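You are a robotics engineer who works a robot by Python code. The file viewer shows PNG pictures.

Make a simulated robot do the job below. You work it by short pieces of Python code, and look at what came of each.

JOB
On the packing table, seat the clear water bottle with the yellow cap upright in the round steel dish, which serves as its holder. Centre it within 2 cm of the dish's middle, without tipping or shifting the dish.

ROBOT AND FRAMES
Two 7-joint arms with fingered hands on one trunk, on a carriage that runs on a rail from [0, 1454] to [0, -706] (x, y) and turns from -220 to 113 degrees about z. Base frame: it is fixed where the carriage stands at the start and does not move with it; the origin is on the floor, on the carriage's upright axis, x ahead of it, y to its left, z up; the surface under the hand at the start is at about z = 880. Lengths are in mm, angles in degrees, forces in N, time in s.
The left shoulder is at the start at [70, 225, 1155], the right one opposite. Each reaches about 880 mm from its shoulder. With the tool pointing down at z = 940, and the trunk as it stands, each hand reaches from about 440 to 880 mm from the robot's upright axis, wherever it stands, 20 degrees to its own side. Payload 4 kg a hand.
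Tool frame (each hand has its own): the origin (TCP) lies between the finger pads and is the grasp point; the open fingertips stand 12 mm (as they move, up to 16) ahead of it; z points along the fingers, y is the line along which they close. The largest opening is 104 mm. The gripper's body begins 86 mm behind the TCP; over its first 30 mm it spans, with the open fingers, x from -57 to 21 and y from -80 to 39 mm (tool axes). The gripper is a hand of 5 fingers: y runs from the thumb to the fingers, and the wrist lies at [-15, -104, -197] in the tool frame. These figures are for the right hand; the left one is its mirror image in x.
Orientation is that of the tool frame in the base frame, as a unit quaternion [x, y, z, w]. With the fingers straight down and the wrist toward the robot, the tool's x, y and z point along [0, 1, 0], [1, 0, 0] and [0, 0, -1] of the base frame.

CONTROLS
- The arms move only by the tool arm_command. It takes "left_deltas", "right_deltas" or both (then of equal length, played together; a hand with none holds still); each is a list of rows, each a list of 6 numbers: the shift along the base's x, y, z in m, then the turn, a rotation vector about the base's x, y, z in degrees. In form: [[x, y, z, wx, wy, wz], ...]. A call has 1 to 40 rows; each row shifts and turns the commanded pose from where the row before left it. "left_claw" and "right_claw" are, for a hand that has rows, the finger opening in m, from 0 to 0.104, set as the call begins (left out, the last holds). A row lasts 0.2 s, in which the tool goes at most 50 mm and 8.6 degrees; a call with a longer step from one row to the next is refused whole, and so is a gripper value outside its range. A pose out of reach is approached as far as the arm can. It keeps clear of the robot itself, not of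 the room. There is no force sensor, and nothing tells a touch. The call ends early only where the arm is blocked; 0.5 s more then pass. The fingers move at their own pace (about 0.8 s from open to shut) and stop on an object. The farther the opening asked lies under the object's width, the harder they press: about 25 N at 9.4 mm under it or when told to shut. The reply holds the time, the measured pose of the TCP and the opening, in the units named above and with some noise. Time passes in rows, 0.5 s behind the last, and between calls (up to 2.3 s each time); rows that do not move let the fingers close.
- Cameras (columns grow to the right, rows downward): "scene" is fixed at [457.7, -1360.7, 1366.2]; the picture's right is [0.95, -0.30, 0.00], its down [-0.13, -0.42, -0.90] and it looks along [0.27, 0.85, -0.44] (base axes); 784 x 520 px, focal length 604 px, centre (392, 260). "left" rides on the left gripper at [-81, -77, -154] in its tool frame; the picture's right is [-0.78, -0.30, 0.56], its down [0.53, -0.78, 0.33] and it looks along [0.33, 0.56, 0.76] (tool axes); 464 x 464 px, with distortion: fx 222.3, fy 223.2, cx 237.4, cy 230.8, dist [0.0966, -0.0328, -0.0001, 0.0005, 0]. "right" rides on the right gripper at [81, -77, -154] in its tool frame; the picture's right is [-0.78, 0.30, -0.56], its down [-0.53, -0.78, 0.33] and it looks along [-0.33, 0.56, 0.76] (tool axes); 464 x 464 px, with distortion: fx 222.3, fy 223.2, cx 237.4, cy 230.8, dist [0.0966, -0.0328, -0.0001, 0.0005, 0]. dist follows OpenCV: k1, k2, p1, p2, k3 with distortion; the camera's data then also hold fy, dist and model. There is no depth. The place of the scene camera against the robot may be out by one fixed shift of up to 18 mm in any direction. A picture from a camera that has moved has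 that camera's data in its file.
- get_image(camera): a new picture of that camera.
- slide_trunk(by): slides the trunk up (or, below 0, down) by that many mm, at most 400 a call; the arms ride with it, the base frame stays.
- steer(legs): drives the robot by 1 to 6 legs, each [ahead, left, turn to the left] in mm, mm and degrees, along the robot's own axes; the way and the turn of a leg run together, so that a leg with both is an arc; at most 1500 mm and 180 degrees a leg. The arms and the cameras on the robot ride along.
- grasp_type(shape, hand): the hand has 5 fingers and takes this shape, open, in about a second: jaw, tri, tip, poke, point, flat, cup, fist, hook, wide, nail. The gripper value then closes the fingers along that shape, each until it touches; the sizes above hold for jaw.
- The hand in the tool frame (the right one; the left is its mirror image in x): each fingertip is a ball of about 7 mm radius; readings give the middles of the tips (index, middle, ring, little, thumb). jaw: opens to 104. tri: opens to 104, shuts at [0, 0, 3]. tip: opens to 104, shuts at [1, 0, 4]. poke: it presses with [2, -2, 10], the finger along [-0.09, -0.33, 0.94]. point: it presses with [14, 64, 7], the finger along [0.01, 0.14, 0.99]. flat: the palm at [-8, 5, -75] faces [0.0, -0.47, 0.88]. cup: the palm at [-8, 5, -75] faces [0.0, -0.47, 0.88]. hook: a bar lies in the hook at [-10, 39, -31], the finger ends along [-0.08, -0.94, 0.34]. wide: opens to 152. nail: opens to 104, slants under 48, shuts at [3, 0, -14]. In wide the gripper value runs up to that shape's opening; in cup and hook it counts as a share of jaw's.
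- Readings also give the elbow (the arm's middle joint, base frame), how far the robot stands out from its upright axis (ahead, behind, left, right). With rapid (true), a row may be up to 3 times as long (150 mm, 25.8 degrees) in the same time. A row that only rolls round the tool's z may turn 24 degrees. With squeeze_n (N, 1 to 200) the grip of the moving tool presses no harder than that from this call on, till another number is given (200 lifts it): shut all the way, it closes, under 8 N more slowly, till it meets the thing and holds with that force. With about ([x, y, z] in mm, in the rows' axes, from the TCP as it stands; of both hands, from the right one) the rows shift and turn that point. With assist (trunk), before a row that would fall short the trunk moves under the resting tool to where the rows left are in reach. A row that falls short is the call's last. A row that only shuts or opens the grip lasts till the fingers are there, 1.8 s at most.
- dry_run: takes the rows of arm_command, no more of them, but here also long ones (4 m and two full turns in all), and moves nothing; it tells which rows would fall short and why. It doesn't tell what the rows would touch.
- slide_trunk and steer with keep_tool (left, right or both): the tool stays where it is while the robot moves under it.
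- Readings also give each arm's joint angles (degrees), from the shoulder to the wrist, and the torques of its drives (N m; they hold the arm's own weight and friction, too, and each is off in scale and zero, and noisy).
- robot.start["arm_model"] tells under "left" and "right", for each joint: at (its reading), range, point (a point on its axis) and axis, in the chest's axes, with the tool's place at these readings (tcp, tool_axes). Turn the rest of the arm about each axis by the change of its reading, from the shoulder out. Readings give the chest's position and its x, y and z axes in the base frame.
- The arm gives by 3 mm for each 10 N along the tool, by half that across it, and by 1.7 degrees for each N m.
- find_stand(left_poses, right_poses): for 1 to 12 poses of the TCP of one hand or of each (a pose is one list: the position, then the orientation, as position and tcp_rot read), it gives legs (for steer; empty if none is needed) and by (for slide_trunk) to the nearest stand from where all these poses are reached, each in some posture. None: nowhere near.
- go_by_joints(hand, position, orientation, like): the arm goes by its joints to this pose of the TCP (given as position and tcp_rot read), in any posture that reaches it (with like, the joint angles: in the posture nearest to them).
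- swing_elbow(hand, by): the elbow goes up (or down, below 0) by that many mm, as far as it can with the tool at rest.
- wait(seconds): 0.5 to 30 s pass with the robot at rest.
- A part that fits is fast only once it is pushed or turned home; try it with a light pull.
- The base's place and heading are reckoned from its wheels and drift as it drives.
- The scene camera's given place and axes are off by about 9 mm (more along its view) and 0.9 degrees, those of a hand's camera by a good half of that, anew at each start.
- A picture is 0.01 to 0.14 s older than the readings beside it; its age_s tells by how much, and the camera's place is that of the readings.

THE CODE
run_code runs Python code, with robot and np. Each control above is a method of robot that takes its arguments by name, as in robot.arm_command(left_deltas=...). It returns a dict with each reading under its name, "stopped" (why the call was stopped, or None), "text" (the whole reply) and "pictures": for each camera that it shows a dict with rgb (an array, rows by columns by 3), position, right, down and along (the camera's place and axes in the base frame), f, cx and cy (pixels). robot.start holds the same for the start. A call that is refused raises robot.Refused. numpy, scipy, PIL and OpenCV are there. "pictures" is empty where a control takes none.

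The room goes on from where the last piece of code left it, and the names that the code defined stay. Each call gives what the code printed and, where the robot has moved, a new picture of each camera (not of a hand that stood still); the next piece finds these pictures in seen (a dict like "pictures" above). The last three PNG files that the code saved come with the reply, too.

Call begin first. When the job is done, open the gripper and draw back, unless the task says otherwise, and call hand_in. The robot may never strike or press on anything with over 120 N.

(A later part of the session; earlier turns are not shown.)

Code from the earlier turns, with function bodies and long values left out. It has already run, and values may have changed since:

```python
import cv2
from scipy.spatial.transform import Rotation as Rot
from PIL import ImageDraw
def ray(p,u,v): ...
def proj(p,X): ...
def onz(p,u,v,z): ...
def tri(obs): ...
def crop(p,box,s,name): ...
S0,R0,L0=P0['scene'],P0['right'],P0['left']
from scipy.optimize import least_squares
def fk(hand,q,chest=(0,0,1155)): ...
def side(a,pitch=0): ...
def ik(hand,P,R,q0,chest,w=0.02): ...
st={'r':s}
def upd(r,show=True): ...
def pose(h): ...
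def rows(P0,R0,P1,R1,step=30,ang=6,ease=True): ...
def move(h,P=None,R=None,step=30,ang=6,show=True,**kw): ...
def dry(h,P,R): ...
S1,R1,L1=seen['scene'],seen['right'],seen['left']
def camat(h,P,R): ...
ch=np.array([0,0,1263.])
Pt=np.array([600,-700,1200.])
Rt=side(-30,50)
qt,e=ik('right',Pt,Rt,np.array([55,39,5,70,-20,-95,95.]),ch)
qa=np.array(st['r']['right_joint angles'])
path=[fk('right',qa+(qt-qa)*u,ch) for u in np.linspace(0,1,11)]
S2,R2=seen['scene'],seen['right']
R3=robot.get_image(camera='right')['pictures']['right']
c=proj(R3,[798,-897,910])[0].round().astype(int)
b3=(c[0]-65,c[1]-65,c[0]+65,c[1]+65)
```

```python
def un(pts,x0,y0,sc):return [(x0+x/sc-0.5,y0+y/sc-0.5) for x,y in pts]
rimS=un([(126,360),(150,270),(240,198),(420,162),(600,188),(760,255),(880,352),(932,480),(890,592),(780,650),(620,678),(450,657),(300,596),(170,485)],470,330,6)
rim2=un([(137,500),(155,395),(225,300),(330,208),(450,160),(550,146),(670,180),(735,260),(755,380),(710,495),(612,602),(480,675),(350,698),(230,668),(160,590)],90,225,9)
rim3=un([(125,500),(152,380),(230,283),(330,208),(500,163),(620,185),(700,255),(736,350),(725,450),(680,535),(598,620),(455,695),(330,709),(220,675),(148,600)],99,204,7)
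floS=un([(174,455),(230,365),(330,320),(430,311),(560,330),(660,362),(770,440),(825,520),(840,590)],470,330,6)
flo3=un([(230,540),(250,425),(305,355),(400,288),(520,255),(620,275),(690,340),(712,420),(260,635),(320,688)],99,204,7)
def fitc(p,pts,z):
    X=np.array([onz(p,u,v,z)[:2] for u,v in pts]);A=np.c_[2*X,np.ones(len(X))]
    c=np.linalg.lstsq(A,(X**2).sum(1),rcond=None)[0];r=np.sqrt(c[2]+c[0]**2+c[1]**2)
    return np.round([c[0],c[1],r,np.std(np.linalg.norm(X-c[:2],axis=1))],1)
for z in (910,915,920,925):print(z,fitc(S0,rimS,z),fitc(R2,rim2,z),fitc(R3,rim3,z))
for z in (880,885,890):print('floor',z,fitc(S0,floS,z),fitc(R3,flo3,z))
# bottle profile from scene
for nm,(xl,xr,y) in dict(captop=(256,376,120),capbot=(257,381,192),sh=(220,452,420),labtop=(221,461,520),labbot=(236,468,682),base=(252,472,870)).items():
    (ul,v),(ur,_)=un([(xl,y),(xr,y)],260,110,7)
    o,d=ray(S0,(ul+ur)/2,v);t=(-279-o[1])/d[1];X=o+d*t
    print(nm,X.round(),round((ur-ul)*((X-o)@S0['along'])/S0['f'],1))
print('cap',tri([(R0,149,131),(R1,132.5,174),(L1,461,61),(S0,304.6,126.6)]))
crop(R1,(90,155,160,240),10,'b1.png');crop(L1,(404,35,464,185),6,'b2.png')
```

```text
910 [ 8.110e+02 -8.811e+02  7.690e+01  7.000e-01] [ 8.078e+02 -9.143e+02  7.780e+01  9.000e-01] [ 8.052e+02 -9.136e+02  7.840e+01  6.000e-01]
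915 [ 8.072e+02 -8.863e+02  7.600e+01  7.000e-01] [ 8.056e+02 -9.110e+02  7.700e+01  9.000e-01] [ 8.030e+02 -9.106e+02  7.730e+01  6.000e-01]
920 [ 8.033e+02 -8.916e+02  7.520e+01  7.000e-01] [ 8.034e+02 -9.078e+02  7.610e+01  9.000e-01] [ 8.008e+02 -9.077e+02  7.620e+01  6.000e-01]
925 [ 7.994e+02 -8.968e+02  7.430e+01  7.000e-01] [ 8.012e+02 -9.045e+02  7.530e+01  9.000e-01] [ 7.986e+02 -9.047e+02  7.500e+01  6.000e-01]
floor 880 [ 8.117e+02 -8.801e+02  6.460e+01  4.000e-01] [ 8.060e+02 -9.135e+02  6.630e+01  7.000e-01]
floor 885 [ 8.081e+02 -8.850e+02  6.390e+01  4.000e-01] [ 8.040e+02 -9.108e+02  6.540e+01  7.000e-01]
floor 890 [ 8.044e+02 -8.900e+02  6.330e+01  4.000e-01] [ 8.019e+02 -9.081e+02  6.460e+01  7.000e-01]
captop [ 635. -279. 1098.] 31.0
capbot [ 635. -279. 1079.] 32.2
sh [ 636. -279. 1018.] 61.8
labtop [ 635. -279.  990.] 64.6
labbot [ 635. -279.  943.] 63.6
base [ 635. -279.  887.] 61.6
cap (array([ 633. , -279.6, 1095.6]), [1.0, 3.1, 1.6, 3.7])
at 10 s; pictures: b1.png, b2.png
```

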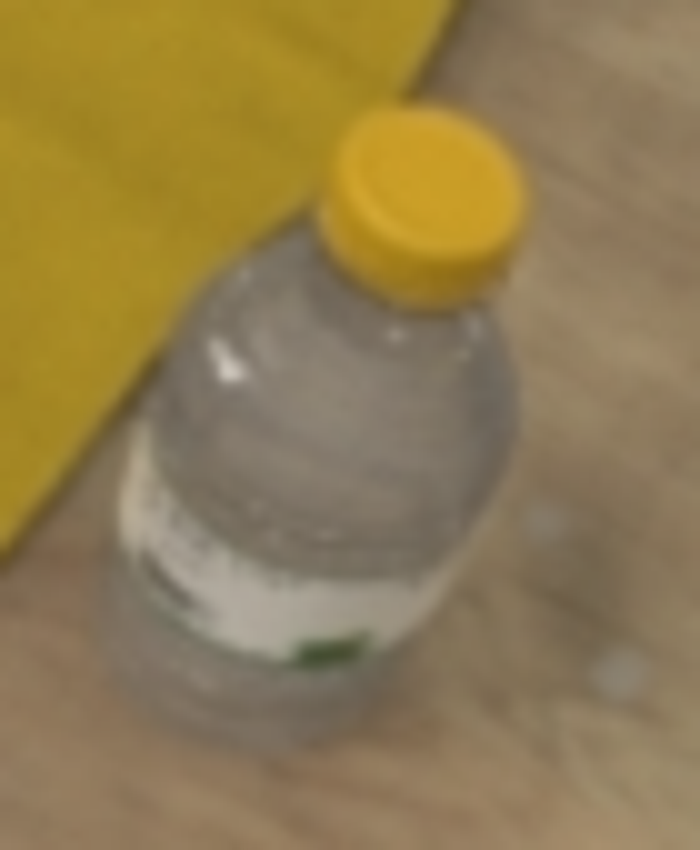

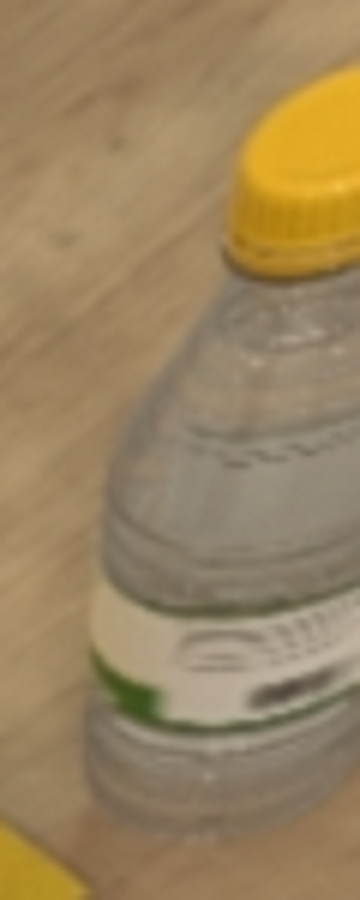

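```python
B=np.array([634,-280.]);D=np.array([800,-903.])
A=30;PT=12
Rg=side(A,PT);fw=np.array([np.cos(np.radians(A)),np.sin(np.radians(A)),0])
W1=np.array([530,-520,1110.]);W2=np.r_[B,1030]-110*fw
Pc,Rc=pose('right')
rw=rows(Pc,Rc,W1,side(15,20),40,8)+rows(W1,side(15,20),W2,Rg,40,8)+rows(W2,Rg,np.r_[B,990],Rg,40,8)
t=robot.dry_run(right_deltas=rw)['text'];print(t)
if 'every row is in reach' in t:
    move('right',W1,side(15,20))
    move('right',W2,Rg,step=25)
```

```text
every row is in reach
right fingertips at the last pose, as now bent (base frame): [[667.0, -328.0, 996.0], [665.0, -330.0, 979.0], [658.0, -334.0, 963.0], [639.0, -343.0, 953.0], [606.0, -228.0, 990.0]]
stopped None; t 13.3; right_position [530.4, -518.7, 1110.9]; right_tcp_rot [0.814, 0.108, 0.567, -0.072]; right_grip_width 103.6; right_joint angles [0.7, 24.2, 35.7, 120.8, 21.7, -59.0, 80.7]; right_elbow [89.9, -373.9, 960.2]; left_position [484.3, 15.5, 1228.5]; robot x, y, heading [0.3, -2.6, 0.1]; chest position [0.5, -0.3, 1264.7]; 
stopped None; t 16.1; right_position [537.8, -336.2, 1029.2]; right_tcp_rot [0.75, 0.201, 0.608, -0.163]; right_grip_width 103.6; right_joint angles [-11.7, 12.0, 16.3, 124.2, 15.0, -34.6, 83.9]; right_elbow [22.1, -302.5, 934.2]; left_position [484.4, 15.7, 1228.3]; robot x, y, heading [0.3, -2.6, 0.1]; chest position [-0.4, -0.1, 1265.3];
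at 16 s; pictures: scene, right
```

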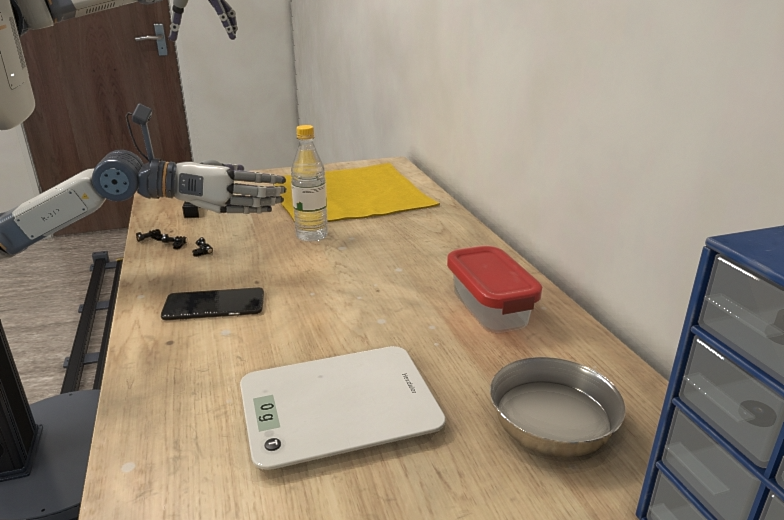

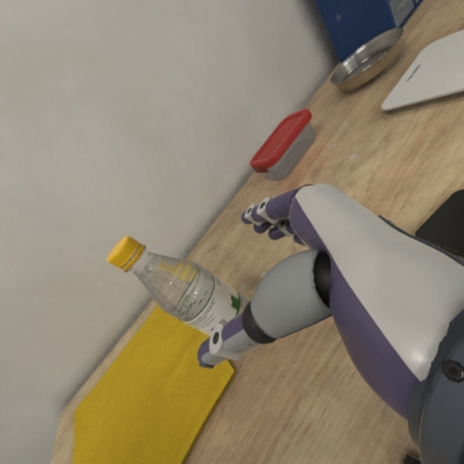

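```python
def circ(c,z,r,n=40):
    t=np.linspace(0,2*np.pi,n);return np.c_[c[0]+r*np.cos(t),c[1]+r*np.sin(t),np.full(n,z)]
def overlay(p,curves,box,sc,name):
    box=tuple(int(b) for b in box)
    im=crop(p,box,sc,name);d=ImageDraw.Draw(im)
    for cv in curves:
        uv=(proj(p,cv)+0.5-np.array(box[:2]))*sc;d.line([tuple(x) for x in uv],fill=(255,0,0),width=1)
    im.save(name)
def bot(c,z0=880):return [circ(c,z0+216,15.5),circ(c,z0+110,32),circ(c,z0+63,32),circ(c,z0+4,30)]
R4=robot.get_image(camera='right')['pictures']['right']
overlay(R4,bot(B),(90,210,290,380),5,'o1.png')
overlay(seen['scene'],bot(B),(230,110,380,260),6,'o2.png')
overlay(L1,bot(B),(404,35,464,185),6,'o3.png')
```

```text
at 16 s; pictures: o1.png, o2.png, o3.png
```

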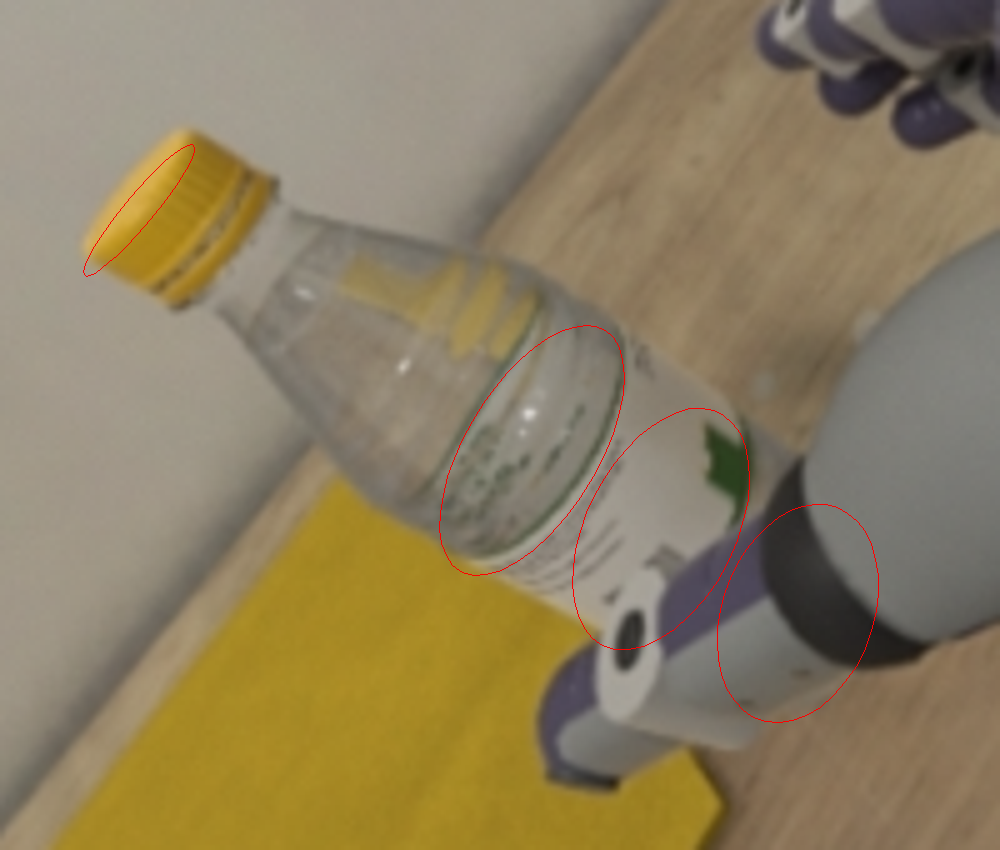

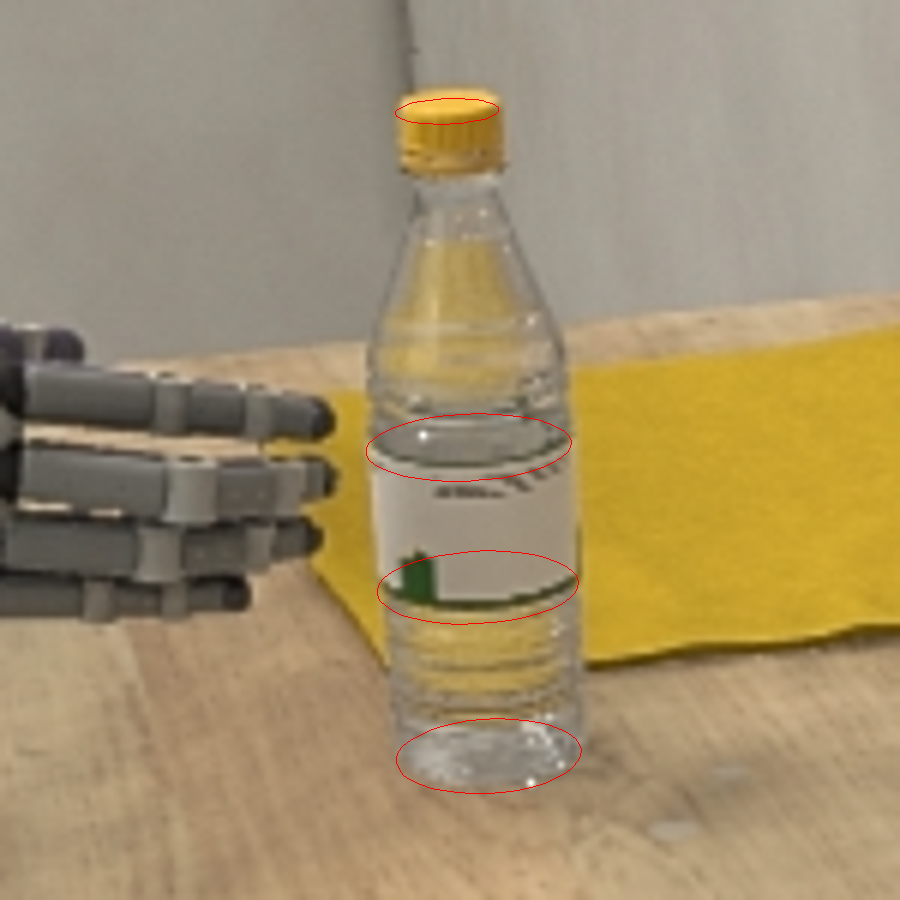

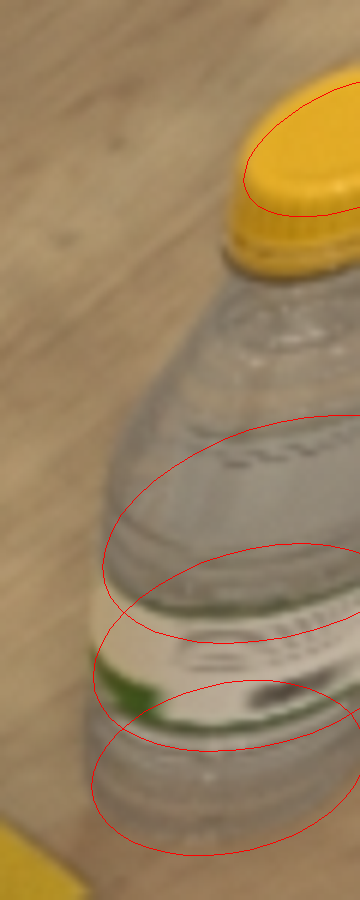

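```python
B=np.array([635,-281.5])
move('right',np.r_[B,992]-70*fw,Rg,step=15)
move('right',np.r_[B,992]+4*fw,Rg,step=10)
R5=robot.get_image(camera='right')['pictures']['right'];S5=robot.get_image(camera='scene')['pictures']['scene']
overlay(R5,bot(B,883),(60,100,360,400),3,'o1.png')
overlay(S5,bot(B,883),(200,100,380,260),5,'o2.png')
print(st['r']['right_joint torques'])
```

```text
stopped None; t 17.7; right_position [576.2, -314.3, 994.3]; right_tcp_rot [0.75, 0.201, 0.608, -0.163]; right_grip_width 103.6; right_joint angles [-7.7, 12.3, 9.4, 115.2, 5.2, -28.6, 91.3]; right_elbow [43.4, -301.3, 933.5]; left_position [484.3, 15.2, 1228.5]; robot x, y, heading [0.3, -2.6, 0.1]; chest position [-0.5, -0.5, 1264.8]; 
stopped None; t 20.3; right_position [636.5, -281.3, 990.6]; right_tcp_rot [0.75, 0.201, 0.608, -0.163]; right_grip_width 103.6; right_joint angles [2.6, 12.1, 1.1, 105.9, -7.5, -29.6, 102.2]; right_elbow [106.6, -296.5, 933.2]; left_position [484.4, 15.3, 1228.4]; robot x, y, heading [0.3, -2.6, 0.1]; chest position [1.4, -0.2, 1264.6]; 
[9.6, 2.81, 1.94, 6.77, -0.19, 1.23, -0.21]
at 20 s; pictures: scene, right, o1.png, o2.png
```

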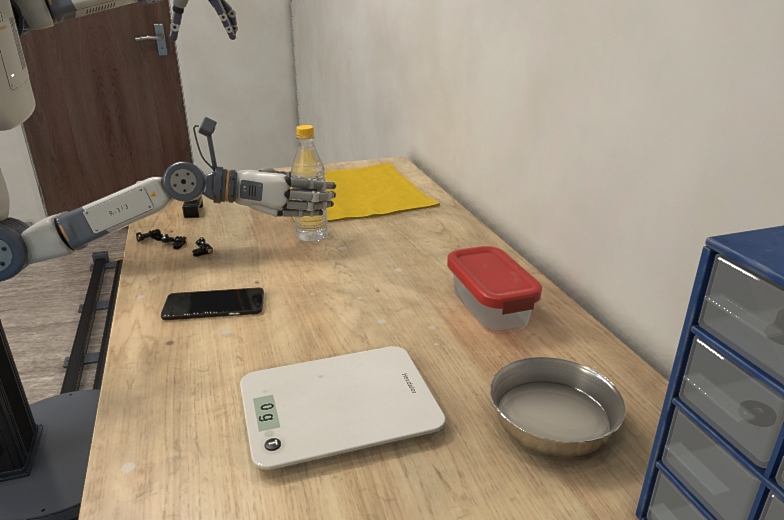

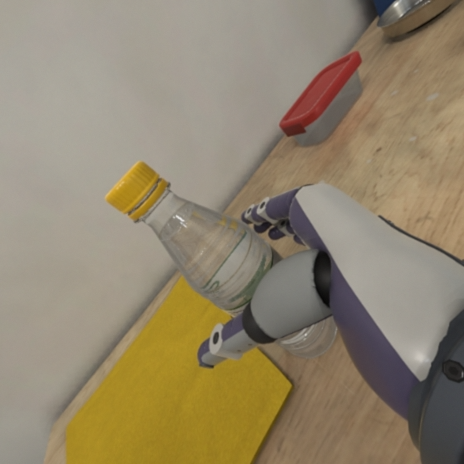

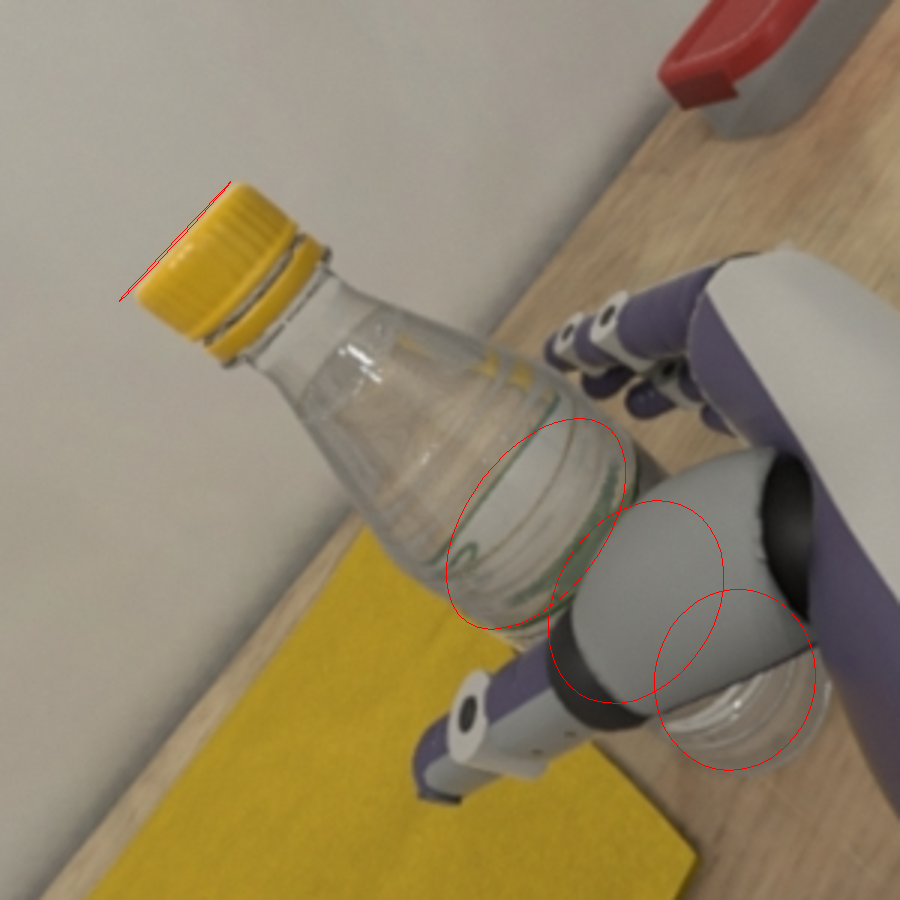

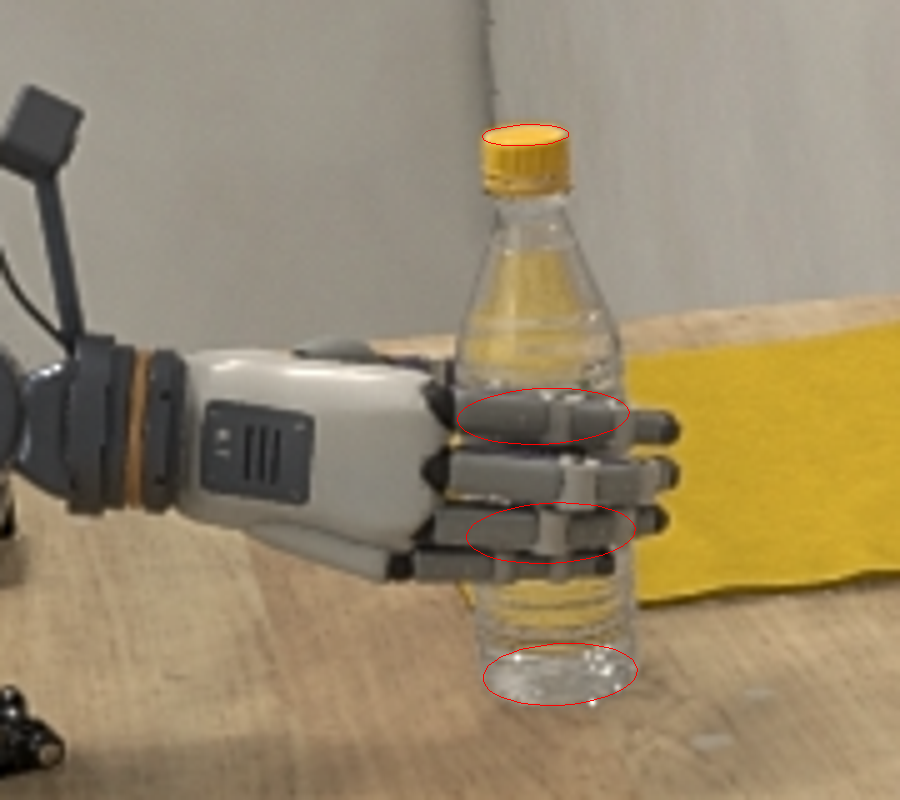

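```python
Z=[[0,0,0,0,0,0]]
upd(robot.arm_command(right_deltas=Z*2,right_claw=0.076))
upd(robot.arm_command(right_deltas=Z*4,right_claw=0.0,squeeze_n=6))
print(st['r']['right_fingertips'])
upd(robot.arm_command(right_deltas=Z*4,right_claw=0.0,squeeze_n=20))
print(st['r']['right_fingertips'],st['r']['right_joint torques'])
Pg,Rg_meas=pose('right')
R6=robot.get_image(camera='right')['pictures']['right'];S6=robot.get_image(camera='scene')['pictures']['scene']
overlay(R6,bot(B,883),(60,100,360,400),3,'o1.png')
overlay(S6,bot(B,883),(200,100,380,260),5,'o2.png')
```

```text
stopped None; t 21.8; right_position [636.5, -281.2, 990.6]; right_tcp_rot [0.75, 0.201, 0.608, -0.163]; right_grip_width 78.1; right_joint angles [2.6, 12.1, 1.1, 105.9, -7.5, -29.6, 102.2]; right_elbow [106.6, -296.5, 933.2]; left_position [484.3, 15.3, 1228.4]; robot x, y, heading [0.3, -2.6, 0.1]; chest position [1.3, -0.1, 1264.6]; 
stopped None; t 23.8; right_position [636.8, -281.3, 990.4]; right_tcp_rot [0.75, 0.201, 0.608, -0.163]; right_grip_width 56.9; right_joint angles [2.6, 12.2, 1.1, 105.9, -7.4, -29.6, 102.2]; right_elbow [104.6, -298.6, 933.0]; left_position [484.5, 15.2, 1228.3]; robot x, y, heading [0.3, -2.6, 0.1]; chest position [1.5, -0.2, 1264.6]; 
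[[6.0, 35.8, 3.4], [-10.8, 36.9, 4.0], [-26.5, 37.3, 0.0], [-42.5, 35.2, -11.5], [-0.2, -36.0, 3.3]]
stopped None; t 24.7; right_position [637.0, -281.2, 990.4]; right_tcp_rot [0.751, 0.202, 0.608, -0.163]; right_grip_width 53.1; right_joint angles [2.6, 12.2, 1.1, 105.9, -7.5, -29.5, 102.1]; right_elbow [104.6, -298.6, 933.0]; left_position [484.6, 15.2, 1228.3]; robot x, y, heading [0.3, -2.6, 0.1]; chest position [1.6, -0.2, 1264.6]; 
[[6.1, 35.3, 3.7], [-10.9, 35.9, 3.7], [-27.7, 35.6, -0.2], [-42.5, 35.2, -11.5], [0.0, -35.0, 3.2]] [8.69, 3.39, 1.93, 6.86, -0.09, 1.18, -0.06]
at 25 s; pictures: scene, right, o1.png, o2.png
```

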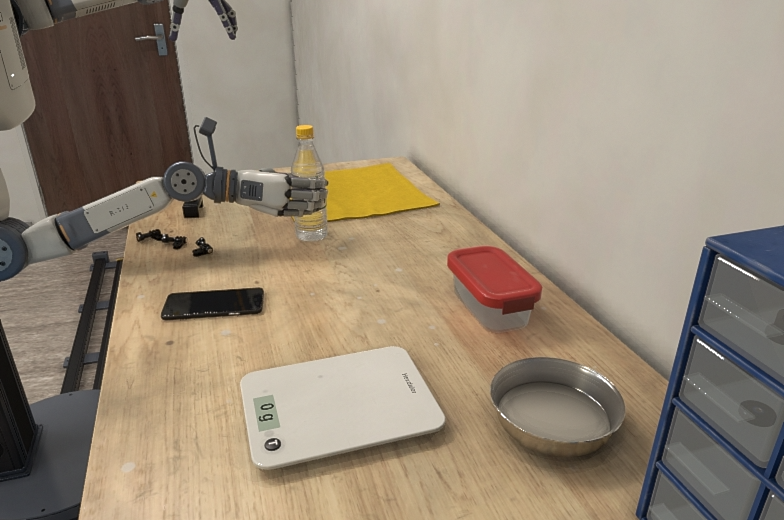

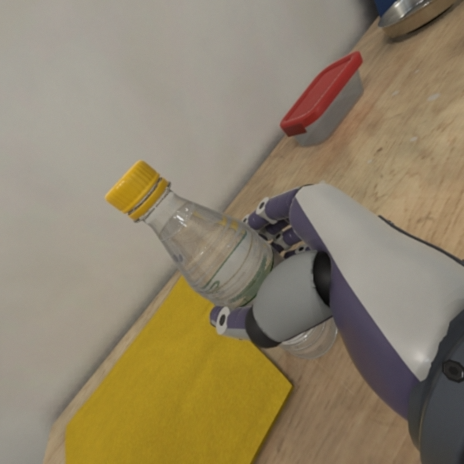

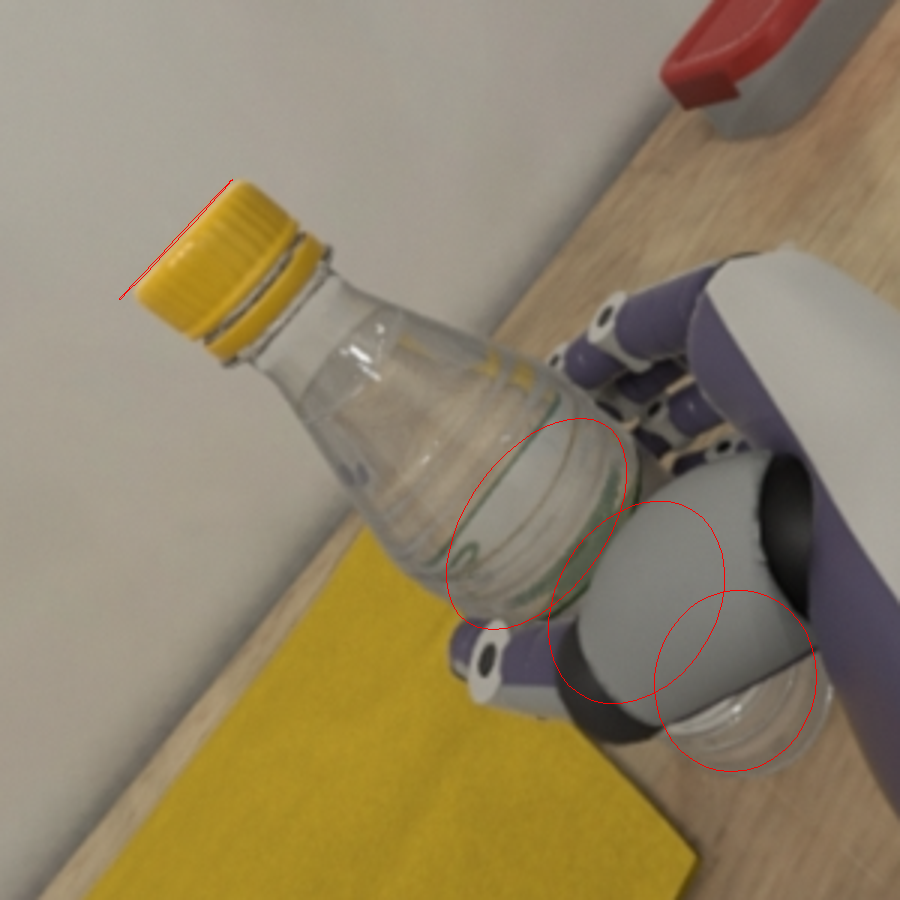

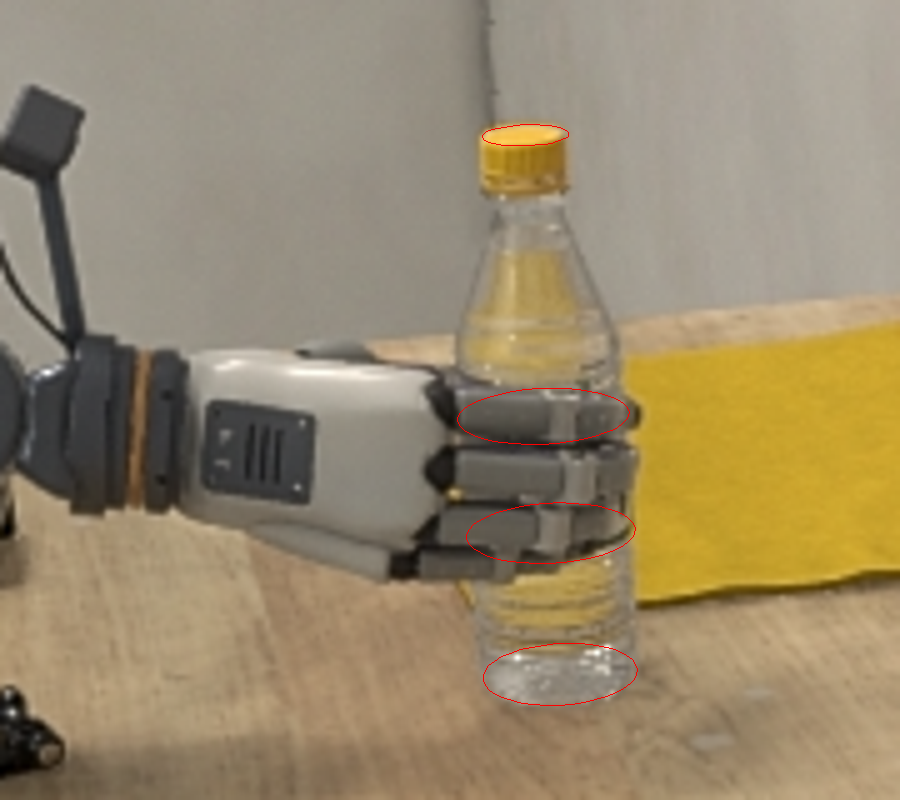

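```python
def capmask(p,box):
    im=p['rgb'][box[1]:box[3],box[0]:box[2]].astype(float)
    m=(im[...,0]>120)&(im[...,2]<0.5*im[...,0])&(im[...,1]>0.6*im[...,0])
    n,lab,stt,cen=cv2.connectedComponentsWithStats(m.astype(np.uint8))
    if n<2:return None
    i=1+np.argmax(stt[1:,4]);return (cen[i]+box[:2]).round(1),stt[i,4]
move('right',Pg+[0,0,30],step=6)
R7=robot.get_image(camera='right')['pictures']['right'];S7=robot.get_image(camera='scene')['pictures']['scene']
print(capmask(R6,(80,130,200,240)),capmask(R7,(80,130,200,240)))
print(st['r']['right_fingertips'],st['r']['right_joint torques'])
dz=pose('right')[0][2]-Pg[2]
overlay(R7,bot(B,883+dz),(60,100,360,400),3,'o1.png')
overlay(S7,bot(B,883+dz),(200,100,380,260),5,'o2.png')
```

```text
stopped None; t 26.7; right_position [636.9, -281.3, 1019.2]; right_tcp_rot [0.75, 0.201, 0.608, -0.163]; right_grip_width 49.5; right_joint angles [4.1, 14.0, 0.4, 109.6, -6.3, -34.9, 102.8]; right_elbow [113.9, -306.2, 938.7]; left_position [485.4, 15.2, 1226.1]; robot x, y, heading [0.3, -2.6, 0.1]; chest position [0.5, -1.0, 1264.3]; 
(array([132.4, 186.8]), np.int32(1474)) (array([169.4, 181.1]), np.int32(2326))
[[4.6, 32.1, 5.0], [-11.0, 33.7, 4.6], [-27.7, 35.6, -0.2], [-42.5, 35.2, -11.5], [0.1, -33.7, 2.8]] [12.76, 4.38, 2.95, 9.22, -0.24, 2.25, 0.01]
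at 27 s; pictures: scene, right, o1.png, o2.png
```

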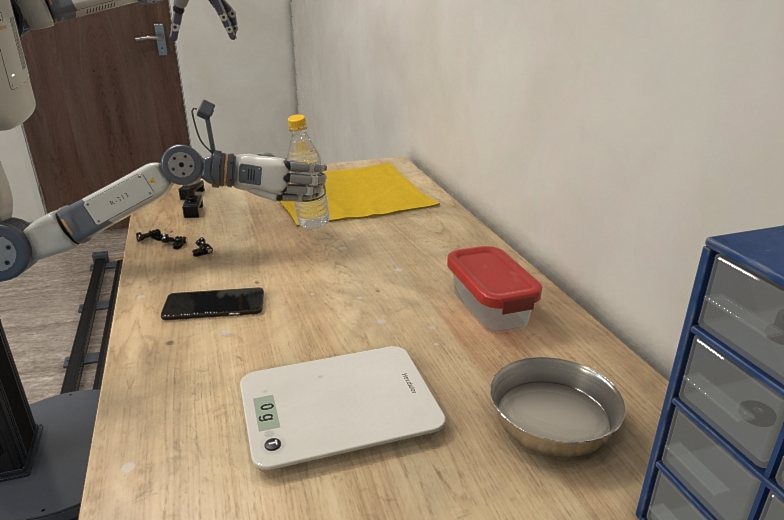

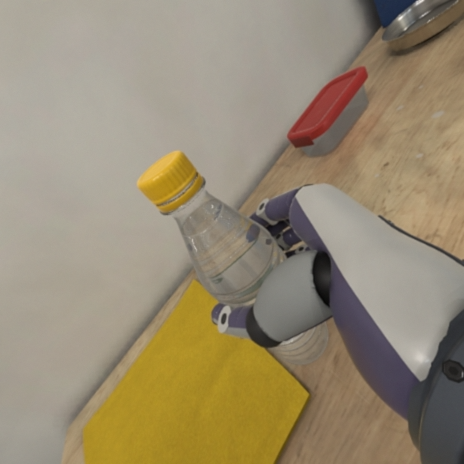

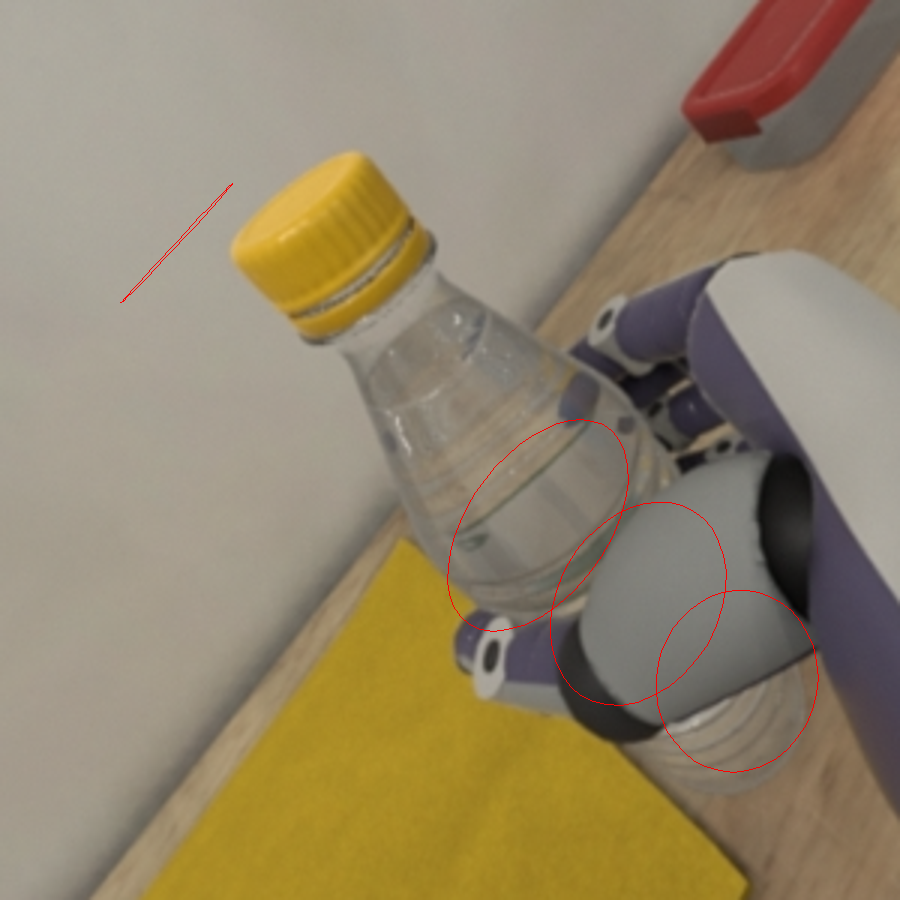

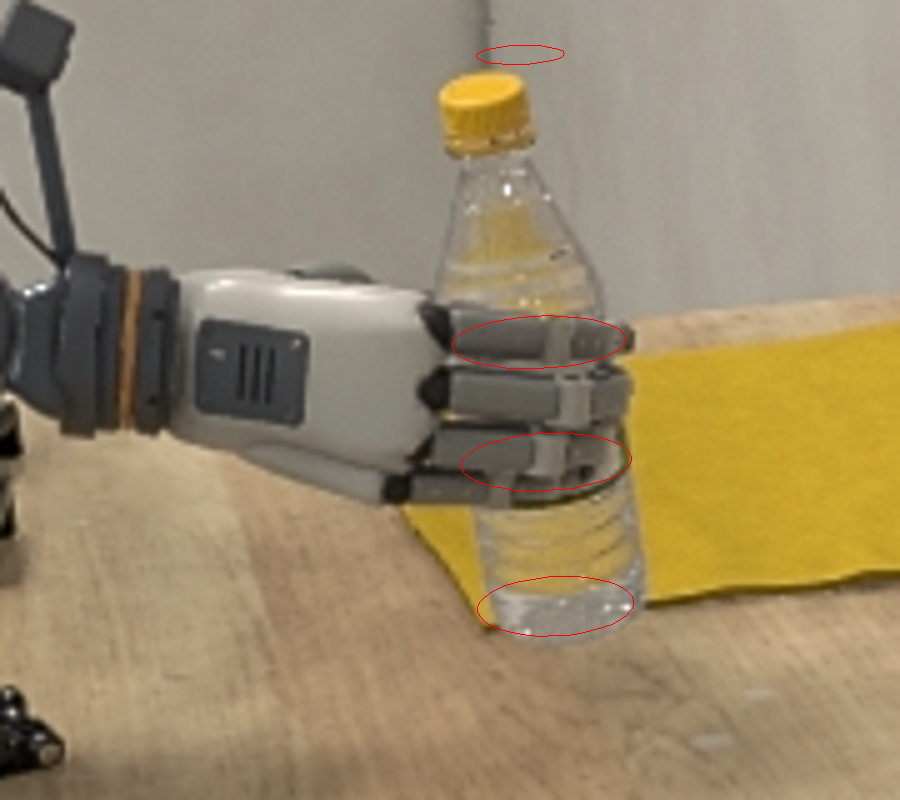

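```python
upd(robot.wait(seconds=2))
R8=robot.get_image(camera='right')['pictures']['right'];S8=robot.get_image(camera='scene')['pictures']['scene'];L8=robot.get_image(camera='left')['pictures']['left']
print(capmask(R7,(100,120,240,240)),capmask(R8,(100,120,240,240)),st['r']['right_fingertips'])
crop(R8,(100,120,380,400),4,'o1.png');crop(S8,(250,100,360,250),7,'o2.png');crop(L8,(304,0,464,240),4,'o3.png')
```

```text
stopped None; t 28.7; right_position [637.0, -281.3, 1019.1]; right_tcp_rot [0.75, 0.201, 0.608, -0.163]; right_grip_width 49.4; right_joint angles [4.1, 14.0, 0.4, 109.6, -6.3, -34.8, 102.8]; right_elbow [113.9, -306.2, 938.7]; left_position [485.4, 15.2, 1226.0]; robot x, y, heading [0.3, -2.6, 0.1]; chest position [0.6, -1.0, 1264.3]; 
(array([169.6, 181.1]), np.int32(2344)) (array([171.3, 179.1]), np.int32(2321)) [[4.6, 32.1, 5.0], [-11.0, 33.7, 4.6], [-27.7, 34.8, -0.3], [-42.5, 35.2, -11.5], [0.1, -33.7, 2.8]]
at 29 s; pictures: scene, o1.png, o2.png, o3.png
```

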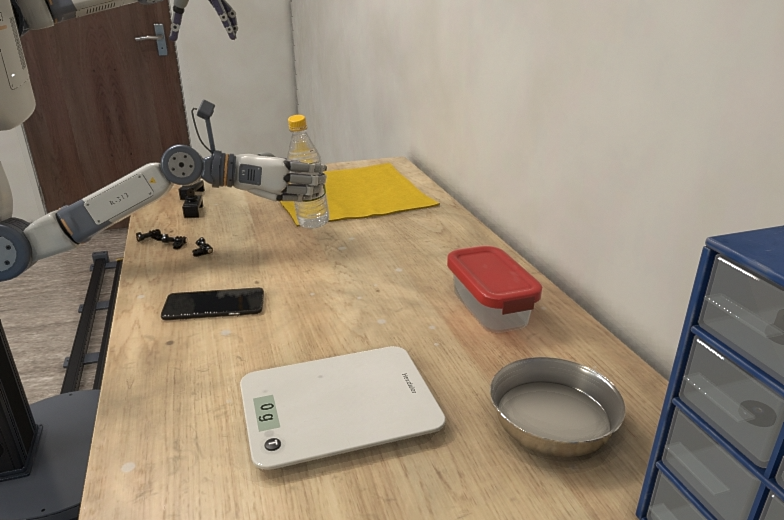

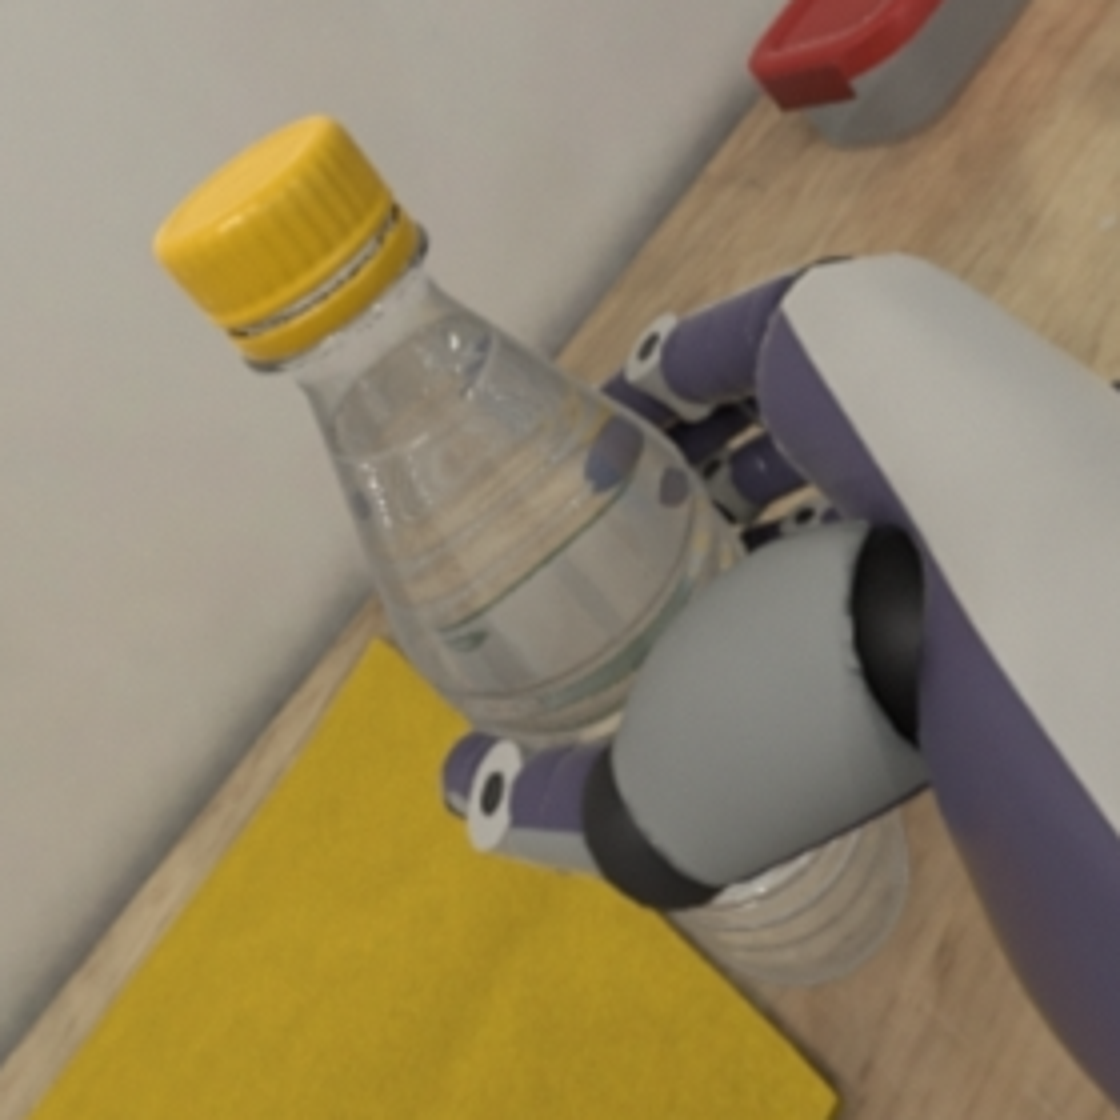

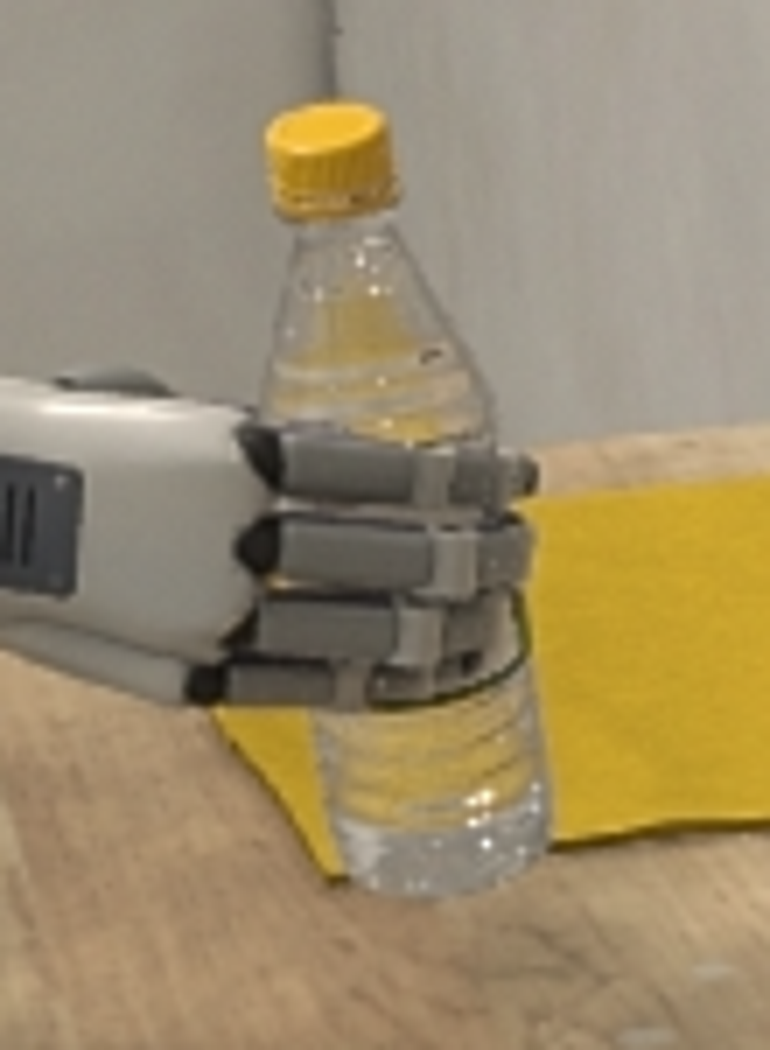

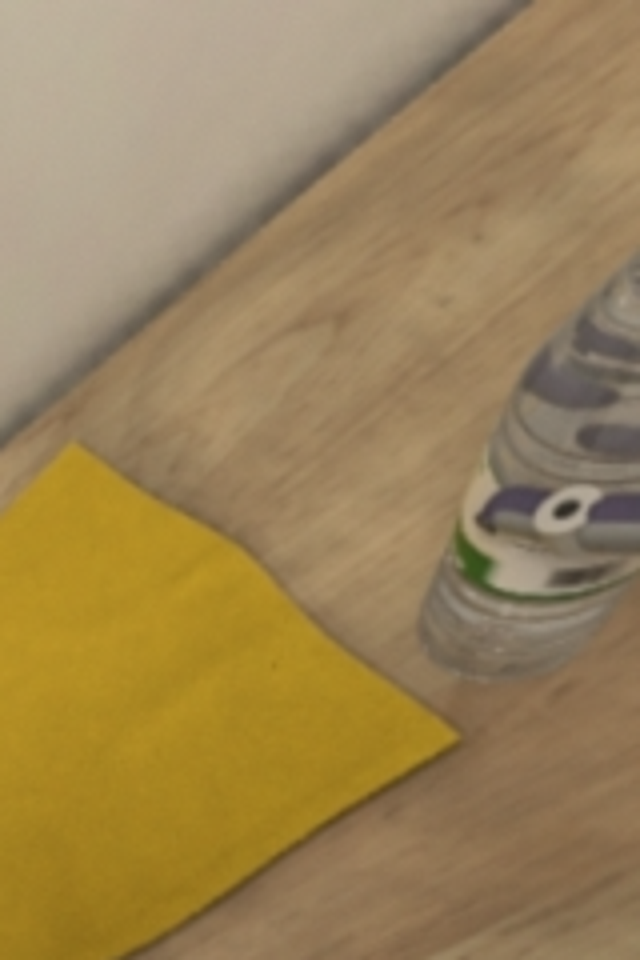

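```python
def frame(ax):
    ax=ax/np.linalg.norm(ax);u=np.cross([0,1,0],ax);u/=np.linalg.norm(u);return u,np.cross(ax,u),ax
PROF=[(2,27),(8,30.5),(20,31),(65,32),(112,32),(138,31),(195,16),(214,15.5),(217,14)]
def rings(base,ax,prof=PROF,n=48):
    u,v,a=frame(np.array(ax,float));t=np.linspace(0,2*np.pi,n)[:,None]
    return [base+a*h+r*(np.cos(t)*u+np.sin(t)*v) for h,r in prof]
def raydist(p,uv,base,ax):
    o,d=ray(p,*uv);n=np.cross(d,ax);n/=np.linalg.norm(n);return (base-o)@n
# cap centre from mask centroids, referenced to the upright start pose
def capc(p,X):
    c=proj(p,X)[0];dep=(np.array(X)-p['position'])@p['along'];w=int(p['f']*45/dep)+3
    return capmask(p,(max(0,int(c[0])-w),max(0,int(c[1])-w),int(c[0])+w,int(c[1])+w))[0]
c0=tri([(R5,*capc(R5,[635,-281,1088])),(S5,*capc(S5,[635,-281,1088]))]);print('upright cap',c0)
c8=tri([(R8,*capc(R8,[622,-300,1112])),(S8,*capc(S8,[622,-300,1112]))]);print('cap now',c8)
# silhouette pairs low on the body
pairs=[(S8,un([(329,810),(551,790)],250,100,7)),(L8,un([(420,622),(585,650)],304,0,4)),(R8,un([(715,950),(903,850)],100,120,4))]
def fitaxis(cap,pairs):
    def f(x):
        ax=np.array([x[0],x[1],1.]);ax/=np.linalg.norm(ax)
        return [0.5*(raydist(p,a,cap,ax)+raydist(p,b,cap,ax)) for p,(a,b) in pairs]
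    r=least_squares(f,[0.01,0.01]);ax=np.r_[r.x,1];ax/=np.linalg.norm(ax)
    return ax,np.round(r.fun,1)
ax,res=fitaxis(c8[0],pairs);print(ax,res,np.degrees(np.arccos(ax[2])))
base=c8[0]-ax*(c0[0][2]-882);print(base)
overlay(R8,rings(base,ax),(100,120,380,400),4,'o1.png');overlay(S8,rings(base,ax),(250,100,360,250),7,'o2.png');overlay(L8,rings(base,ax),(364,40,464,200),6,'o3.png')
```

```text
upright cap (array([ 634.1, -283. , 1090.6]), [0.5, 0.5])
cap now (array([ 618.3, -299.8, 1110.7]), [1.2, 1.2])
[-0.12604566 -0.15637894  0.97962142] [ 1.1  1.4 -0.8] 11.586837956753179
[ 644.59312475 -267.1793526   906.35097271]
at 29 s; pictures: o1.png, o2.png, o3.png
```

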